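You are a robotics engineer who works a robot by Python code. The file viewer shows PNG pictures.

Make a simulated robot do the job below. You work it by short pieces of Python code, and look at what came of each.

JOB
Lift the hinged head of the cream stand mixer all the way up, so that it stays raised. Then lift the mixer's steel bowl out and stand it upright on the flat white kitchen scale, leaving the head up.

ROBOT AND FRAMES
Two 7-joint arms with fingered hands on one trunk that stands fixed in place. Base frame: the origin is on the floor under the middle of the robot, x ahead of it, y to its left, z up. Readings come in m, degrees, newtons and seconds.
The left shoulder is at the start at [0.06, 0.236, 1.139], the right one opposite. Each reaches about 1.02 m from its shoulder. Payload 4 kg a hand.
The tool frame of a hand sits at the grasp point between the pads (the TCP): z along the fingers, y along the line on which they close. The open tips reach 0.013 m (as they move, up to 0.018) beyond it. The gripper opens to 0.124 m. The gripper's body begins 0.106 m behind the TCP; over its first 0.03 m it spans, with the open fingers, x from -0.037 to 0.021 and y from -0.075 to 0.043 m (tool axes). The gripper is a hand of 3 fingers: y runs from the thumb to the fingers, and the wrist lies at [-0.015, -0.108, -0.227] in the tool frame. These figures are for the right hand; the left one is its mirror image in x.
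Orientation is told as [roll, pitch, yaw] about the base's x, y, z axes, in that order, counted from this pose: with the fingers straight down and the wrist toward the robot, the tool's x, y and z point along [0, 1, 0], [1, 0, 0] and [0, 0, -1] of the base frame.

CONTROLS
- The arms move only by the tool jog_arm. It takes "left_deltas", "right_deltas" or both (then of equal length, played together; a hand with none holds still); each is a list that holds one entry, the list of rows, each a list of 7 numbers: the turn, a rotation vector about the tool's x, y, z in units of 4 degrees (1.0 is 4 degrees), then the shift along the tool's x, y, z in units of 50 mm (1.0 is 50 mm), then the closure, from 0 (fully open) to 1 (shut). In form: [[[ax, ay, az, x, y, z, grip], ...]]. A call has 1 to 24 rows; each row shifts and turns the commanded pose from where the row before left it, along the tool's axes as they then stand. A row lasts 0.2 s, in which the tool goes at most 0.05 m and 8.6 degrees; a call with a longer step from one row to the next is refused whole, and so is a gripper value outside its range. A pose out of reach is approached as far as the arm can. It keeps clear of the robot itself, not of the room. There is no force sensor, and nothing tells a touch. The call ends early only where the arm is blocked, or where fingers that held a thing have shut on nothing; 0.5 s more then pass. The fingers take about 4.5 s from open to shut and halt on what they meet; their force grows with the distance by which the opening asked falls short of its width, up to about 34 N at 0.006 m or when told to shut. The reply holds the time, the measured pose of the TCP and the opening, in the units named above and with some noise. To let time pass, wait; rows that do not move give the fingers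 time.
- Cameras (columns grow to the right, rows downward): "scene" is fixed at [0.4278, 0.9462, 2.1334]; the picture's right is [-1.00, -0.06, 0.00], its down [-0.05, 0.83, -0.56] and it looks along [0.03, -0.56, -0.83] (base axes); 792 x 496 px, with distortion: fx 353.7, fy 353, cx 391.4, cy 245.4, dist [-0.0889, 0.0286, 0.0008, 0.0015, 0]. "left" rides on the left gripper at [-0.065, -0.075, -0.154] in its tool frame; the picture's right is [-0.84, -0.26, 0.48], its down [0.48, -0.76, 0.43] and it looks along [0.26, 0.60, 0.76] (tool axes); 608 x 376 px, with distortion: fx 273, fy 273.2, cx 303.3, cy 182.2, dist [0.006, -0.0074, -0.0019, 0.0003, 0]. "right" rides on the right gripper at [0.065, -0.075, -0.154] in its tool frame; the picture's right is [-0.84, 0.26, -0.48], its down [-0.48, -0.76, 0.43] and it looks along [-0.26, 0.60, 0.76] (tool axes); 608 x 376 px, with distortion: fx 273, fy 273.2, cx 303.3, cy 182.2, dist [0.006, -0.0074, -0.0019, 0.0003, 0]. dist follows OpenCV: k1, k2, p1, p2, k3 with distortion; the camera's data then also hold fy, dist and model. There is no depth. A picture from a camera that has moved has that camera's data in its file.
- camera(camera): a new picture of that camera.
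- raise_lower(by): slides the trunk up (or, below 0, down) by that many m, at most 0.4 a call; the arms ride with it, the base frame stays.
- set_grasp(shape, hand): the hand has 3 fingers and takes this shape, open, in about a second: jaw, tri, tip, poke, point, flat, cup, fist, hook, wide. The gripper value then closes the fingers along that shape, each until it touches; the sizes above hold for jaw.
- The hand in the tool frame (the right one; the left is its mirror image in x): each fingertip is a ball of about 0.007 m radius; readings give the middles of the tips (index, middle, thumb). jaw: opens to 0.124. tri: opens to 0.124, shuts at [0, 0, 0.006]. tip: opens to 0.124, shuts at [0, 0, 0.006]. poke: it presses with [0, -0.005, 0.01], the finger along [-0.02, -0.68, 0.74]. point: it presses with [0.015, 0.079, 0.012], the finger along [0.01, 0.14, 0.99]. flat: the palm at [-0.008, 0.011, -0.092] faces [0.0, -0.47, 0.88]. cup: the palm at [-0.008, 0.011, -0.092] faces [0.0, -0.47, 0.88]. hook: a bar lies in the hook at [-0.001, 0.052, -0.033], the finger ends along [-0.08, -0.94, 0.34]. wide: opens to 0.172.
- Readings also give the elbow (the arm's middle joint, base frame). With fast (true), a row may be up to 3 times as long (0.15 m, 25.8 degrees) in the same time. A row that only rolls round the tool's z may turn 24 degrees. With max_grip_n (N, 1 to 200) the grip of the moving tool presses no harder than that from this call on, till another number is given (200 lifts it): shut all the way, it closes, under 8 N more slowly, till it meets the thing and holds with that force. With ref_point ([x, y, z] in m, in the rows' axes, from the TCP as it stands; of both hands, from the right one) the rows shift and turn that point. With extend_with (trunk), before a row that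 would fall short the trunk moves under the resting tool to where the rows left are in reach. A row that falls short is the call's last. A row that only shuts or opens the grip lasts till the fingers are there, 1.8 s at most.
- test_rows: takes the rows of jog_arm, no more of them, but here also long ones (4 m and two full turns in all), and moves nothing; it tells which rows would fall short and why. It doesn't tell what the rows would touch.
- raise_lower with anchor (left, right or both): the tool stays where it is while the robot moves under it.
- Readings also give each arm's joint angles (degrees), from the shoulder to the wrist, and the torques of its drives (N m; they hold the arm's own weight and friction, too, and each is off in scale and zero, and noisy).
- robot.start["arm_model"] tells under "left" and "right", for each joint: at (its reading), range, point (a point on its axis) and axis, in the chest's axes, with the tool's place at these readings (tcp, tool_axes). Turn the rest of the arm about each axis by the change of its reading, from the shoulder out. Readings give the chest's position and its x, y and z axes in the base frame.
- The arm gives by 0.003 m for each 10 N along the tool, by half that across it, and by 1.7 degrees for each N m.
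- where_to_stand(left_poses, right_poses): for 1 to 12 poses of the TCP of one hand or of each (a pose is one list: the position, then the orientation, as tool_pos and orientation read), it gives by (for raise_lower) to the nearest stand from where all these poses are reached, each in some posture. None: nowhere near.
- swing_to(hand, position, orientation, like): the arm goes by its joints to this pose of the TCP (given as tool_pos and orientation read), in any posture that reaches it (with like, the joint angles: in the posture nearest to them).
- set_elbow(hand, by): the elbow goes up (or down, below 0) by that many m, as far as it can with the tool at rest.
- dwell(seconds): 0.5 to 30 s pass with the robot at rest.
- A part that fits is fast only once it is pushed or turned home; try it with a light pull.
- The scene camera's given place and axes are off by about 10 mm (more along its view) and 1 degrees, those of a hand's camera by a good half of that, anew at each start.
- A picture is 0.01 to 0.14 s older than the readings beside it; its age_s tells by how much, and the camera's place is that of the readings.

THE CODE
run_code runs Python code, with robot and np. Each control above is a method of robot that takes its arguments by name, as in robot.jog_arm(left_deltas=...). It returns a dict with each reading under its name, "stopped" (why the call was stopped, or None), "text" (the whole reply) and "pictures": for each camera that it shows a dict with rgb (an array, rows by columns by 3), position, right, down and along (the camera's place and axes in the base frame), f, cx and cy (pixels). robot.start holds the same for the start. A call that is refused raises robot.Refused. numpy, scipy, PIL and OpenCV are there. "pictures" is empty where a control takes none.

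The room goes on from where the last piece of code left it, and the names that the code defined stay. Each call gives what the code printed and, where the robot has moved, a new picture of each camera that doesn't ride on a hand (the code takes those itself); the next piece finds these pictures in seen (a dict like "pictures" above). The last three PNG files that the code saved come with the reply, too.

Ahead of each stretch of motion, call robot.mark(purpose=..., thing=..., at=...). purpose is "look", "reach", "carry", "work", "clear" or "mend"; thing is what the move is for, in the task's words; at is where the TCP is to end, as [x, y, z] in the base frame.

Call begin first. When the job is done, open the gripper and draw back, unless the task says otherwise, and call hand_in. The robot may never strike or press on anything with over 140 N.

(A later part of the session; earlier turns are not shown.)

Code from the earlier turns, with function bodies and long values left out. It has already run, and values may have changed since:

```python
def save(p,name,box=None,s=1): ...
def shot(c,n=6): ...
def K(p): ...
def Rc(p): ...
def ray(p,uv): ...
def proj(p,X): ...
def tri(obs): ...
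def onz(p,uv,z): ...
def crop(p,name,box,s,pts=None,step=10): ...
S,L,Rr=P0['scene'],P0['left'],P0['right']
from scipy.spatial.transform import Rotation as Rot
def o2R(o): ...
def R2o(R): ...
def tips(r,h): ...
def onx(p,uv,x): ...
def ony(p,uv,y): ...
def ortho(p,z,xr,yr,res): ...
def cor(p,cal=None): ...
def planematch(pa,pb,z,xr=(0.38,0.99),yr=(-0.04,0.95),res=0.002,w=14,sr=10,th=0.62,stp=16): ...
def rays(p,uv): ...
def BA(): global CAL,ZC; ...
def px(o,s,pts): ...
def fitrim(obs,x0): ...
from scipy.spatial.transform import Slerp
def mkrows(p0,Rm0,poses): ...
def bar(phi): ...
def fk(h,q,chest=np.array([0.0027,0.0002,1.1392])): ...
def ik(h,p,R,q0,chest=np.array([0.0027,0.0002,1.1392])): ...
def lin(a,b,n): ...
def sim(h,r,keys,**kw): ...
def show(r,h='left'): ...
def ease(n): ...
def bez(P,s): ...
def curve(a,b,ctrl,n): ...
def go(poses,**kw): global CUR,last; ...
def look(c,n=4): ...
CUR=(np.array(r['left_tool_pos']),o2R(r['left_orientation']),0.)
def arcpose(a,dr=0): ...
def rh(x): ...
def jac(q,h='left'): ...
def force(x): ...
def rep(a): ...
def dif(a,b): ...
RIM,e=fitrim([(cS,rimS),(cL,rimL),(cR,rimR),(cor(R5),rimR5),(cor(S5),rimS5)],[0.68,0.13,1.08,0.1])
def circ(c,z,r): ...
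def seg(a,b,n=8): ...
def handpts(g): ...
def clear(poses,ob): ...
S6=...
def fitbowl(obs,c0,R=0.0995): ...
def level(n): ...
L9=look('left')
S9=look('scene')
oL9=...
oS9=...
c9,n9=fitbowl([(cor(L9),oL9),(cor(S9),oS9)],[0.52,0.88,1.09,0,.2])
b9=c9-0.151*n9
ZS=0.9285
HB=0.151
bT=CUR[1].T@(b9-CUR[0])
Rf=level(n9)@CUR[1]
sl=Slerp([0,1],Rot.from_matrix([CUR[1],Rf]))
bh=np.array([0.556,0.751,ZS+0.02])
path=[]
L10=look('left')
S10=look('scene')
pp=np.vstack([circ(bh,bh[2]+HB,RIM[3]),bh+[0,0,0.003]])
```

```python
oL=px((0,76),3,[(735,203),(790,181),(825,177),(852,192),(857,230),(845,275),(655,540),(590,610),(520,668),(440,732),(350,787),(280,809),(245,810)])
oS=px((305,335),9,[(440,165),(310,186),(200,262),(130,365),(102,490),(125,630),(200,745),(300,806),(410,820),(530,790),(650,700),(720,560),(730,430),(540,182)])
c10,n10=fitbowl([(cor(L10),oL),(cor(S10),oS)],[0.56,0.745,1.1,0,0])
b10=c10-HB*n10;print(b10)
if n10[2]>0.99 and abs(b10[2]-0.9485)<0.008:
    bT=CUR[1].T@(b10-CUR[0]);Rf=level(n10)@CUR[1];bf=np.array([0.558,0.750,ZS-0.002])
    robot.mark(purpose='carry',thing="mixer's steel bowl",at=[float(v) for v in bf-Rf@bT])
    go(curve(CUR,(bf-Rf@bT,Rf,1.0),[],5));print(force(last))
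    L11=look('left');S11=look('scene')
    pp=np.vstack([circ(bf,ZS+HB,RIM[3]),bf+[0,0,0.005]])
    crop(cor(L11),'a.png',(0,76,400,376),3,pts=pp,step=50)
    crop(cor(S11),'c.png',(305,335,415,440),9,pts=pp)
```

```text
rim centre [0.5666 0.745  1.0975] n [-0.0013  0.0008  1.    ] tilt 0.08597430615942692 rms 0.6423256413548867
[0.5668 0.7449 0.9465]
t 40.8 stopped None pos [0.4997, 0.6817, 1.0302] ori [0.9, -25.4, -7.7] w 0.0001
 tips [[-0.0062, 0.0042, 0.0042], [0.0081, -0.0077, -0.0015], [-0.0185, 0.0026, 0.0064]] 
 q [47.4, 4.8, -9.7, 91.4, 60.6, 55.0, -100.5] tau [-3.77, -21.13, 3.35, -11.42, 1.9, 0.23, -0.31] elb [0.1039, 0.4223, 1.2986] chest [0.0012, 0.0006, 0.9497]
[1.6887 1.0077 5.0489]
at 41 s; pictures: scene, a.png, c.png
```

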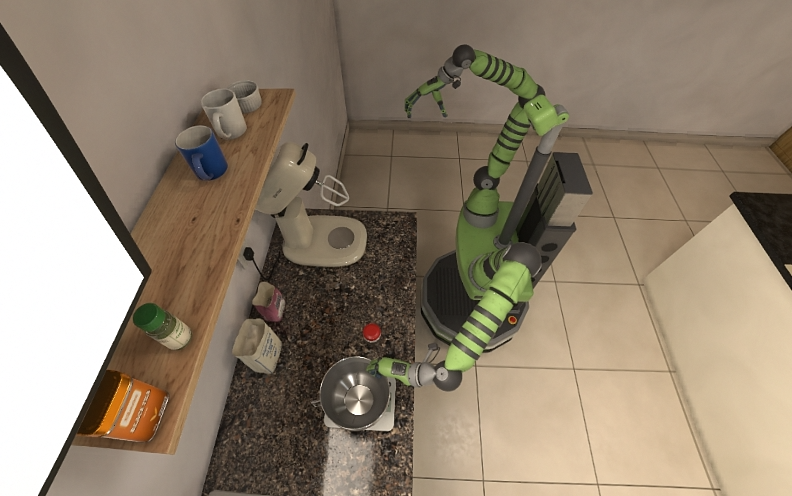

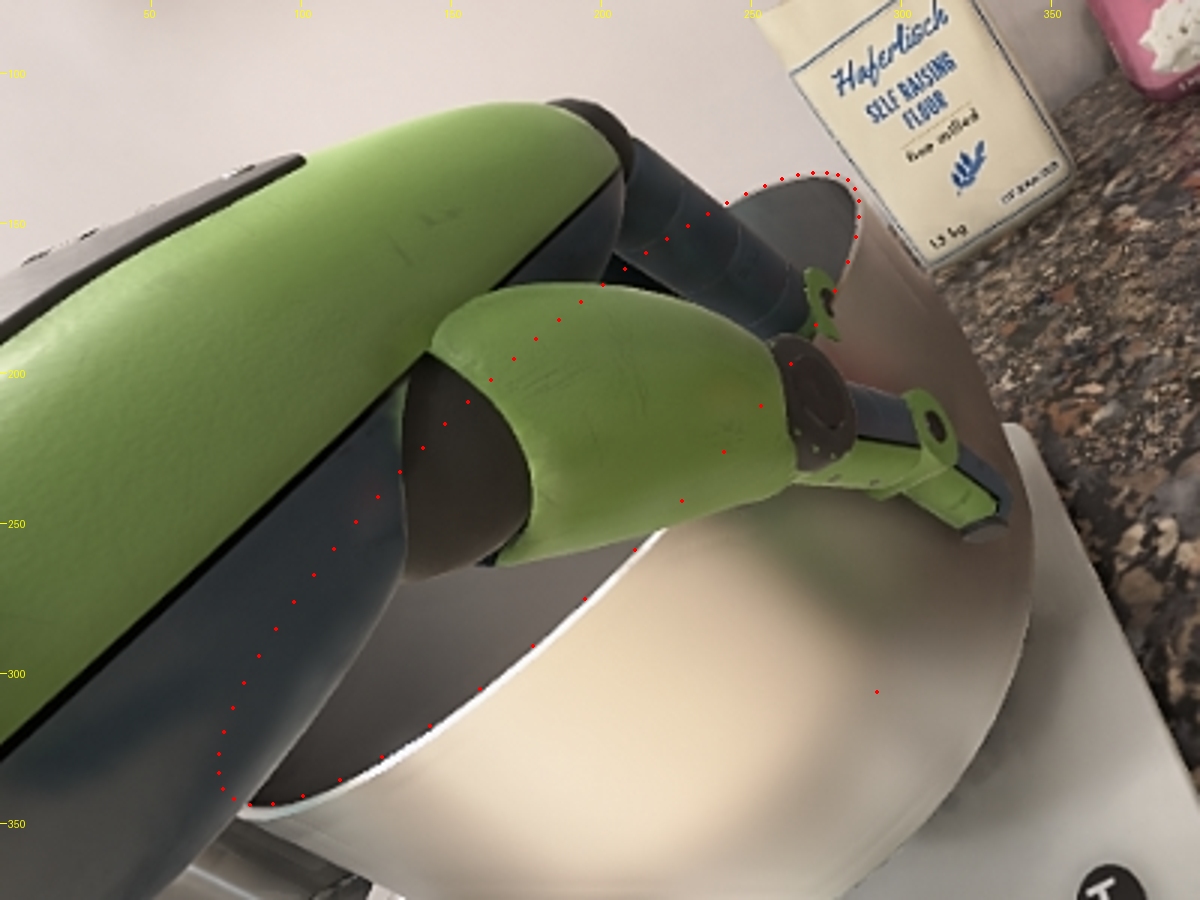

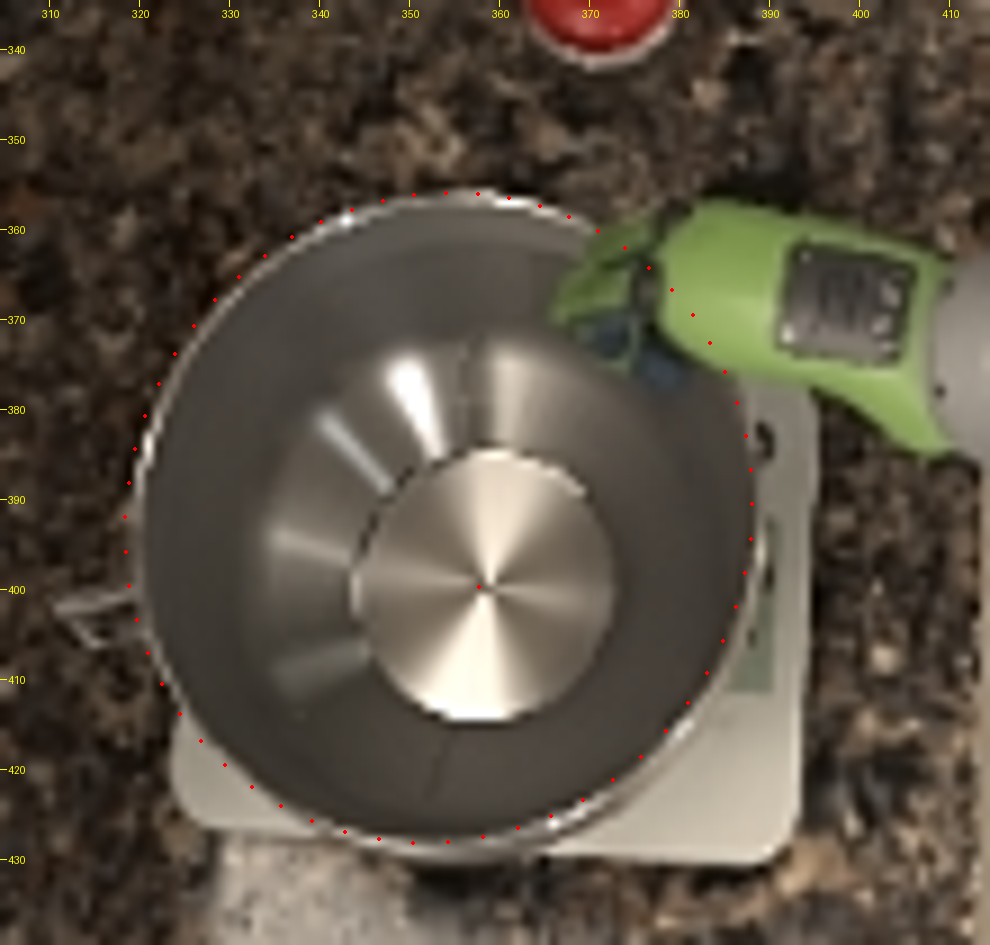

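```python
for i in range(3):
    go([(CUR[0]-[0,0,0.003],CUR[1],1.0)]);f=force(last);print(f)
    if f[2]<3: break
L12=look('left');S12=look('scene')
save(dif(L11['rgb'],L12['rgb']),'a.png',None,2)
crop(cor(S12),'c.png',(305,335,415,440),9,pts=pp)
```

```text
t 41.4 stopped None pos [0.5001, 0.6827, 1.0282] ori [1.2, -25.5, -7.9] w 0.0001
 tips [[-0.0062, 0.0042, 0.0042], [0.0081, -0.0077, -0.0015], [-0.0185, 0.0026, 0.0064]] 
 q [47.4, 4.8, -9.7, 91.7, 60.9, 54.8, -101.2] tau [-3.05, -19.31, 2.72, -9.95, 1.32, -0.03, -0.27] elb [0.1039, 0.4223, 1.2986] chest [0.0003, 0.0017, 0.9478]
[1.4665 1.3688 1.7669]
at 41 s; pictures: scene, a.png, c.png
```

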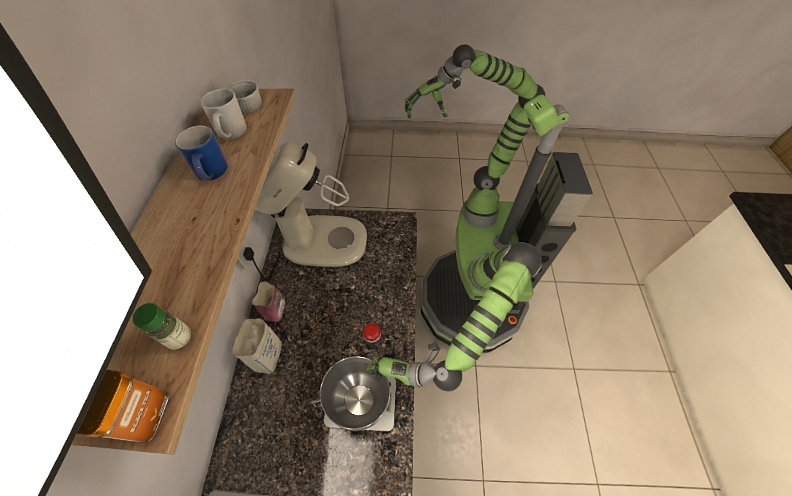

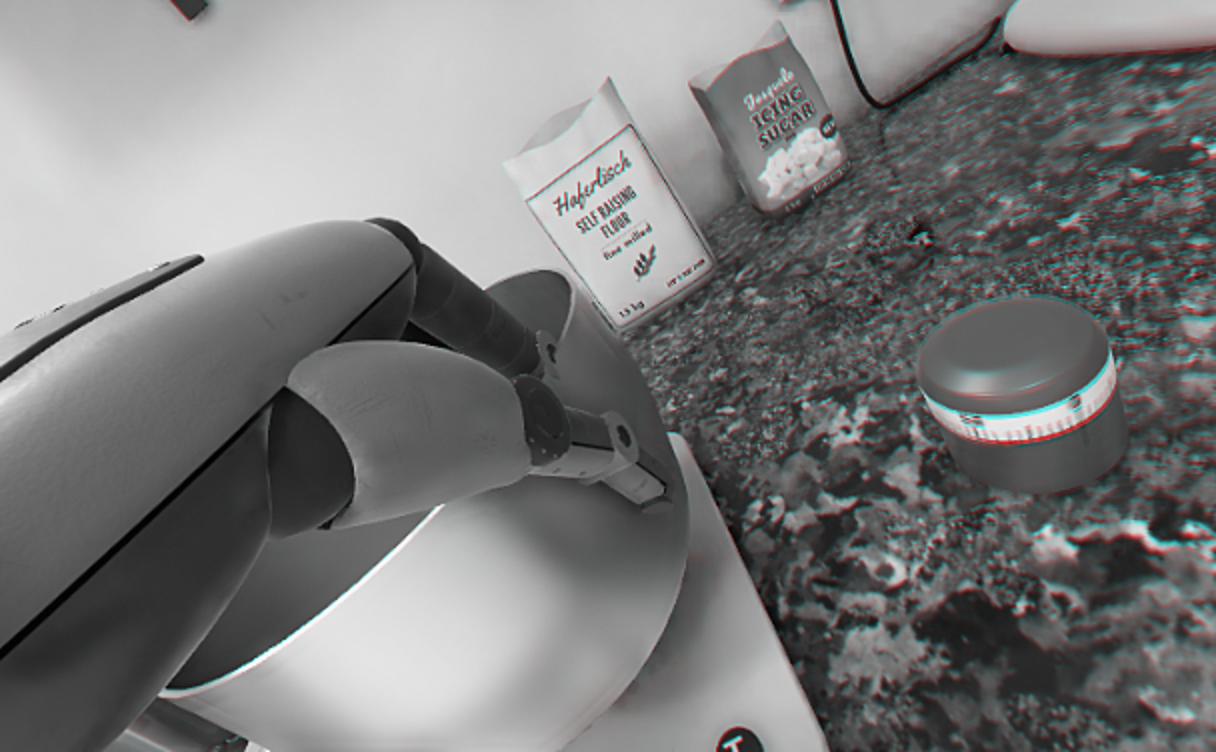

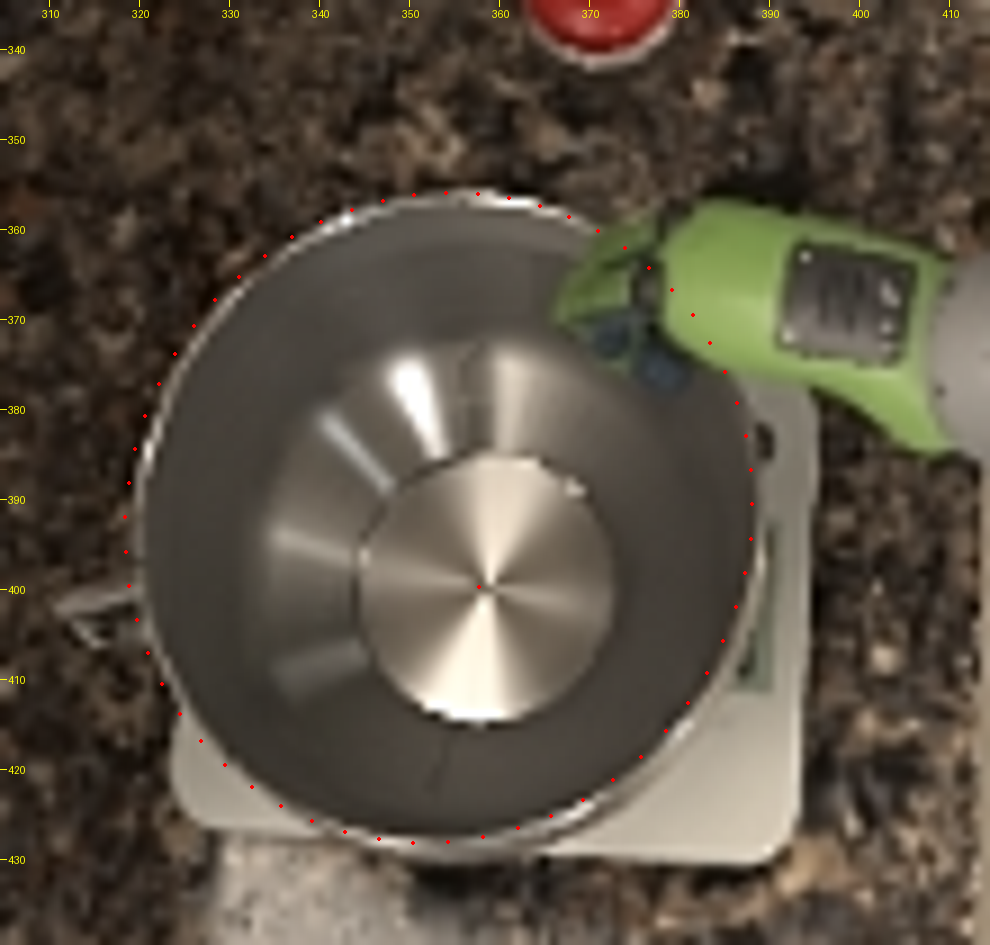

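```python
robot.mark(purpose='clear',thing="mixer's steel bowl",at=[0.38,0.63,1.22])
p0,Rq,_=CUR;path=[]
for i in range(1,10):
    s=np.sin(np.pi/2*i/9)
    path.append((p0+np.array([-0.012,0,0])*s,Rot.from_euler('z',18*s,degrees=True).as_matrix()@Rq,1-0.42*i/9))
go(path);print(force(last))
L13=look('left');S13=look('scene')
crop(cor(L13),'a.png',(0,0,608,376),2,pts=np.vstack([pp,tips(last,'left')]),step=50)
crop(cor(S13),'c.png',(305,335,415,440),9,pts=pp)
print(np.linalg.norm(tips(last,'left')[:,:2]-[0.556,0.751],axis=1))
```

```text
t 44.1 stopped None pos [0.4868, 0.6812, 1.0267] ori [0.8, -25.2, 9.9] w 0.0533
 tips [[-0.0079, 0.0331, 0.0045], [0.0096, 0.0332, 0.0047], [-0.0002, -0.0338, 0.0068]] 
 q [45.1, -2.8, -8.1, 103.4, 64.9, 33.9, -97.4] tau [-2.34, -14.15, 2.45, -9.06, 0.65, 0.24, 0.0] elb [0.071, 0.3874, 1.3174] chest [0.0001, 0.0015, 0.9478]
[ 1.6012  0.5656 -1.0955]
[0.0807 0.0675 0.122 ]
at 44 s; pictures: scene, a.png, c.png
```

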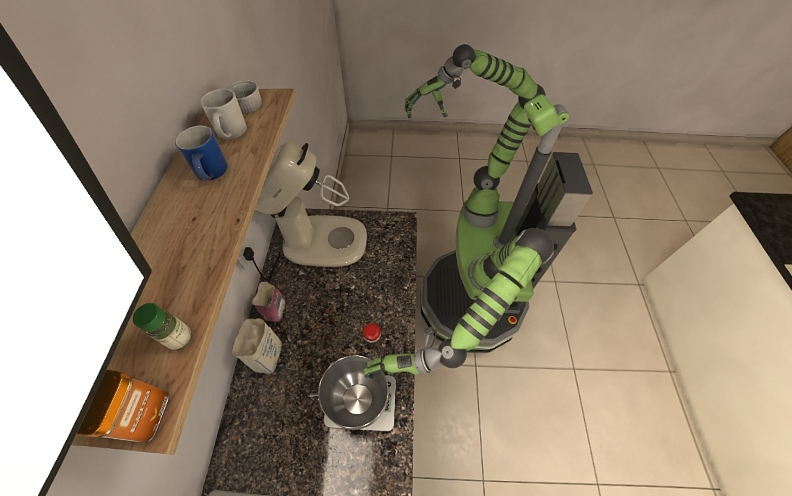

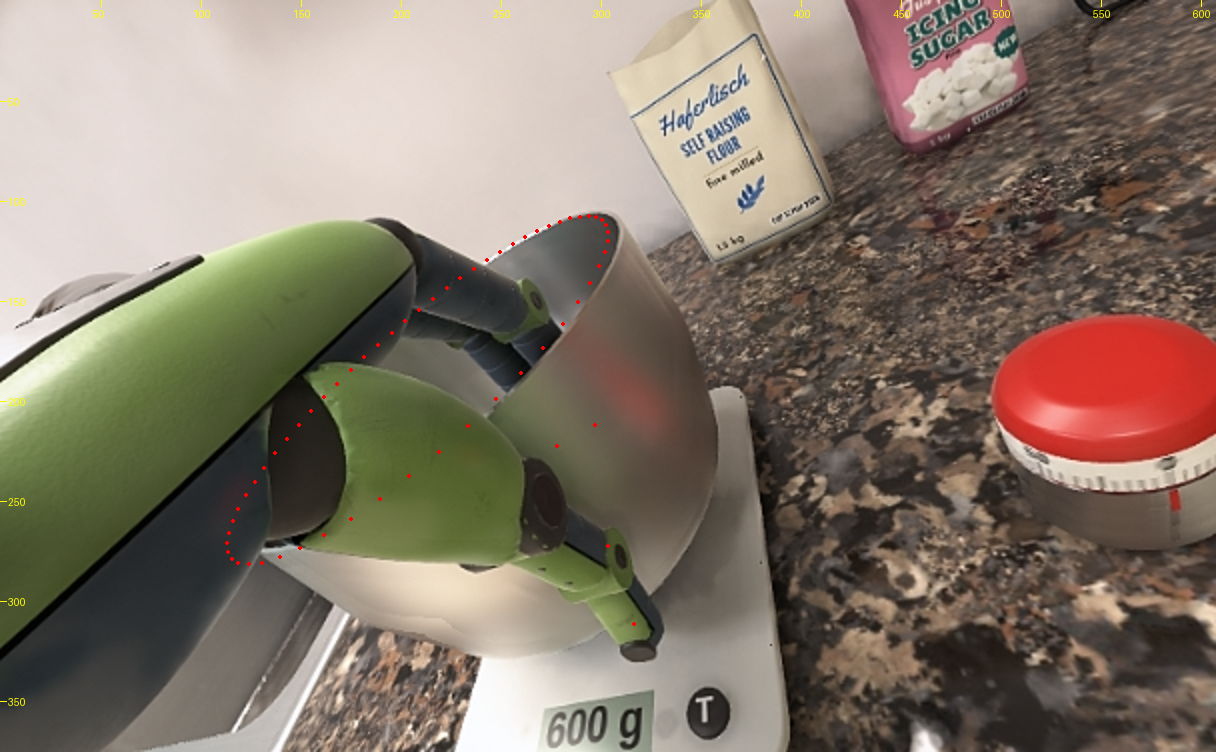

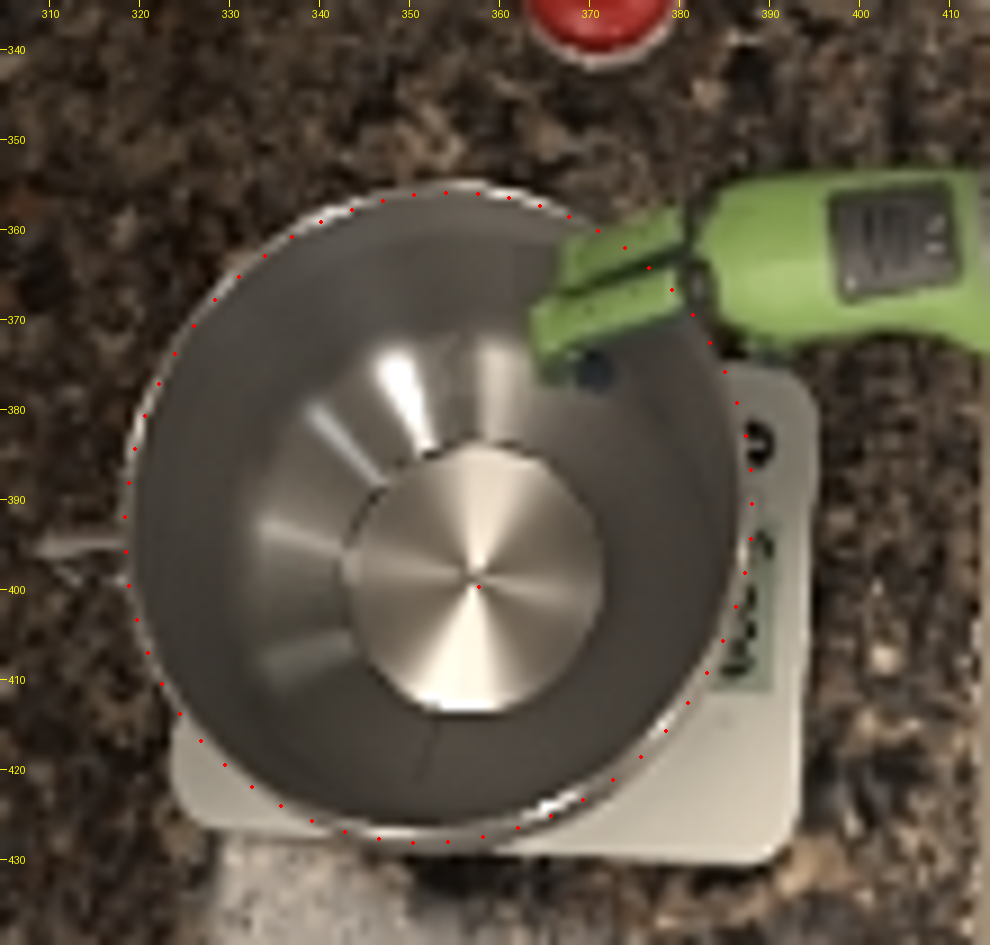

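```python
p0,Rq,g0=CUR;end=np.array([0.38,0.66,1.23])
robot.mark(purpose='clear',thing="mixer's steel bowl",at=[float(v) for v in end])
go(curve(CUR,(end,Rq,0.0),[p0+[0.004,0.002,0.10],p0+[0,0,0.17]],12))
L14=look('left');S14=look('scene')
save(L14,'a.png',None,2)
save(dif(S['rgb'],S14['rgb'])[60:470,60:460],'b.png',None,2.5)
save(dif(S6['rgb'],S14['rgb'])[130:280,245:385],'c.png',None,6)
```

```text
t 46.8 stopped None pos [0.3822, 0.6597, 1.2323] ori [0.9, -25.3, 9.8] w 0.1175
 tips [[-0.0088, 0.0688, 0.0051], [0.0084, 0.0696, 0.0052], [-0.0001, -0.0673, 0.0016]] 
 q [48.5, -17.1, -7.5, 87.2, 39.8, 55.2, -65.4] tau [-0.72, -10.14, 2.64, -8.66, 0.69, -0.31, 0.08] elb [0.0011, 0.3164, 1.3355] chest [-0.0002, 0.0013, 0.948]
at 47 s; pictures: scene, a.png, b.png, c.png
```

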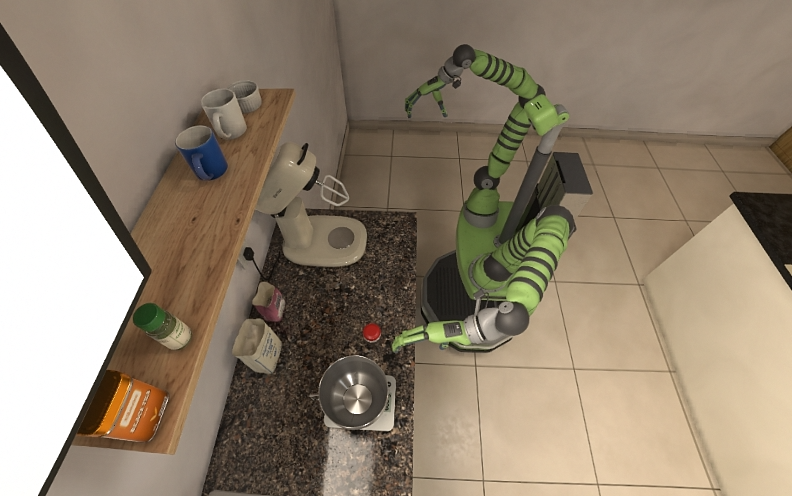

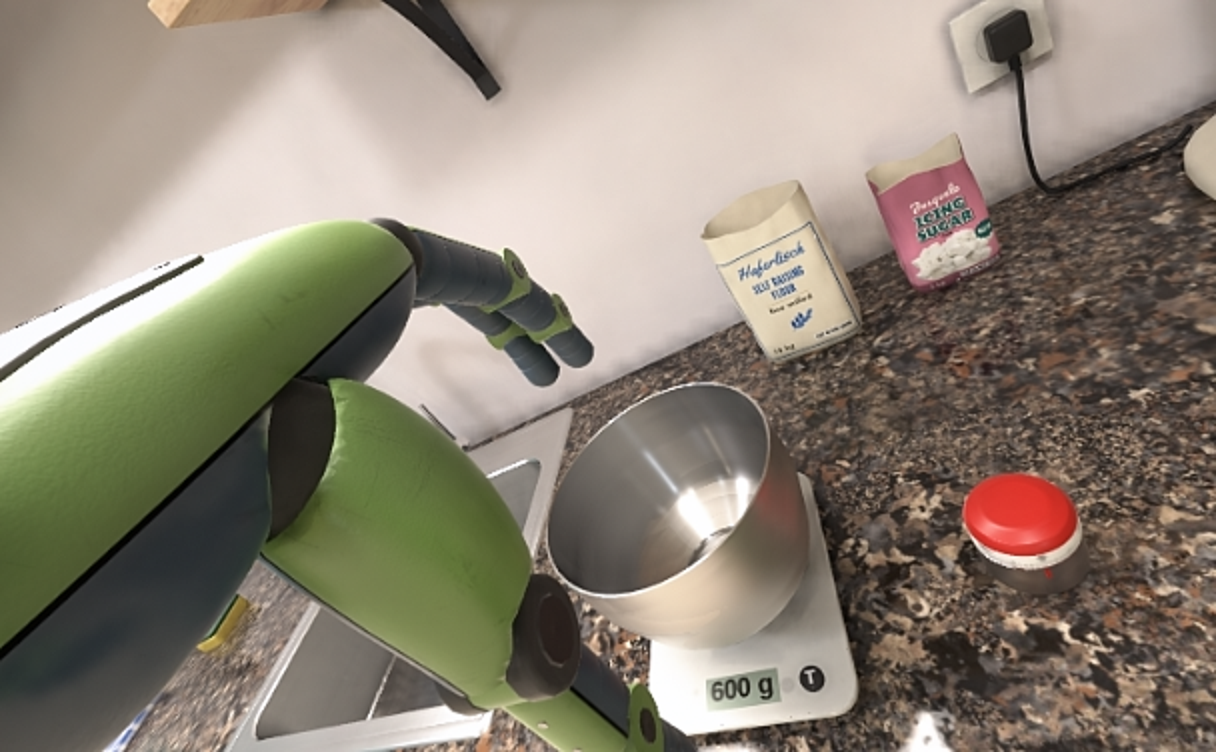

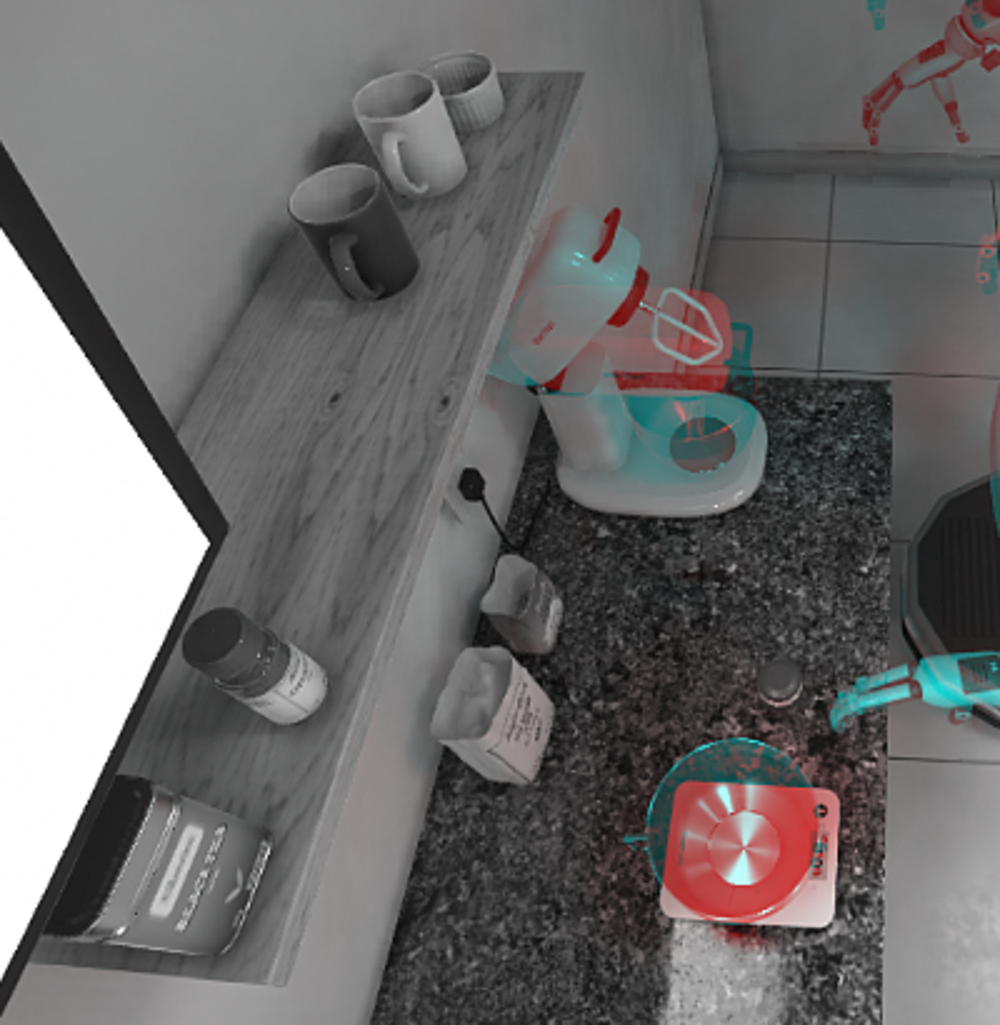

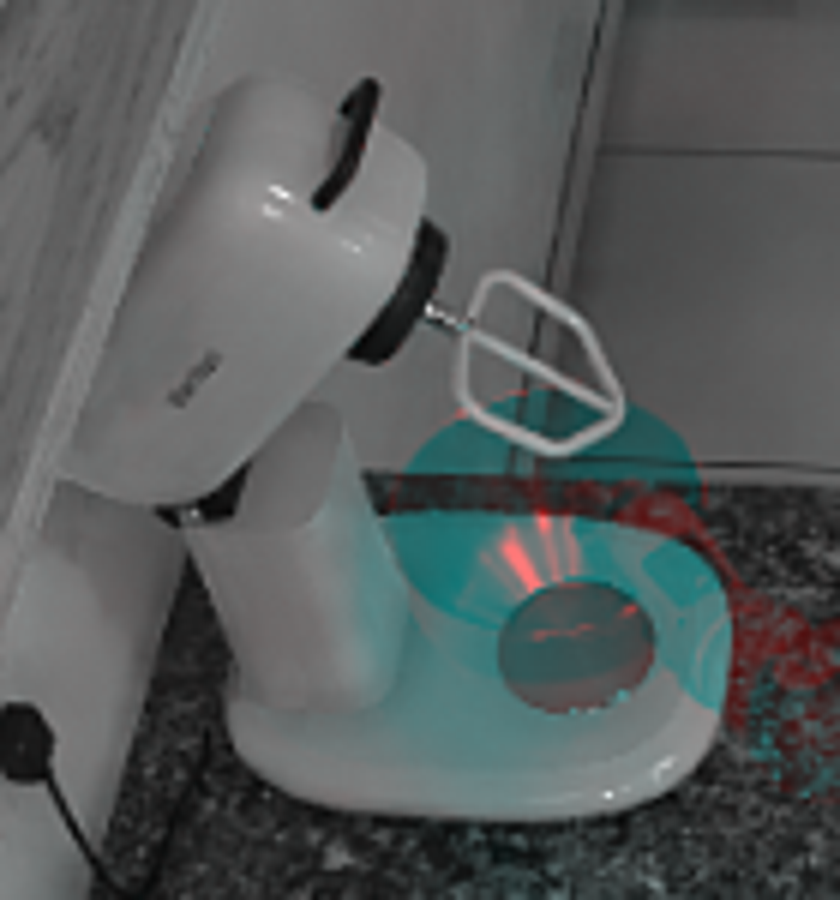

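Request:
hand_in()

```text
Handed in.
```

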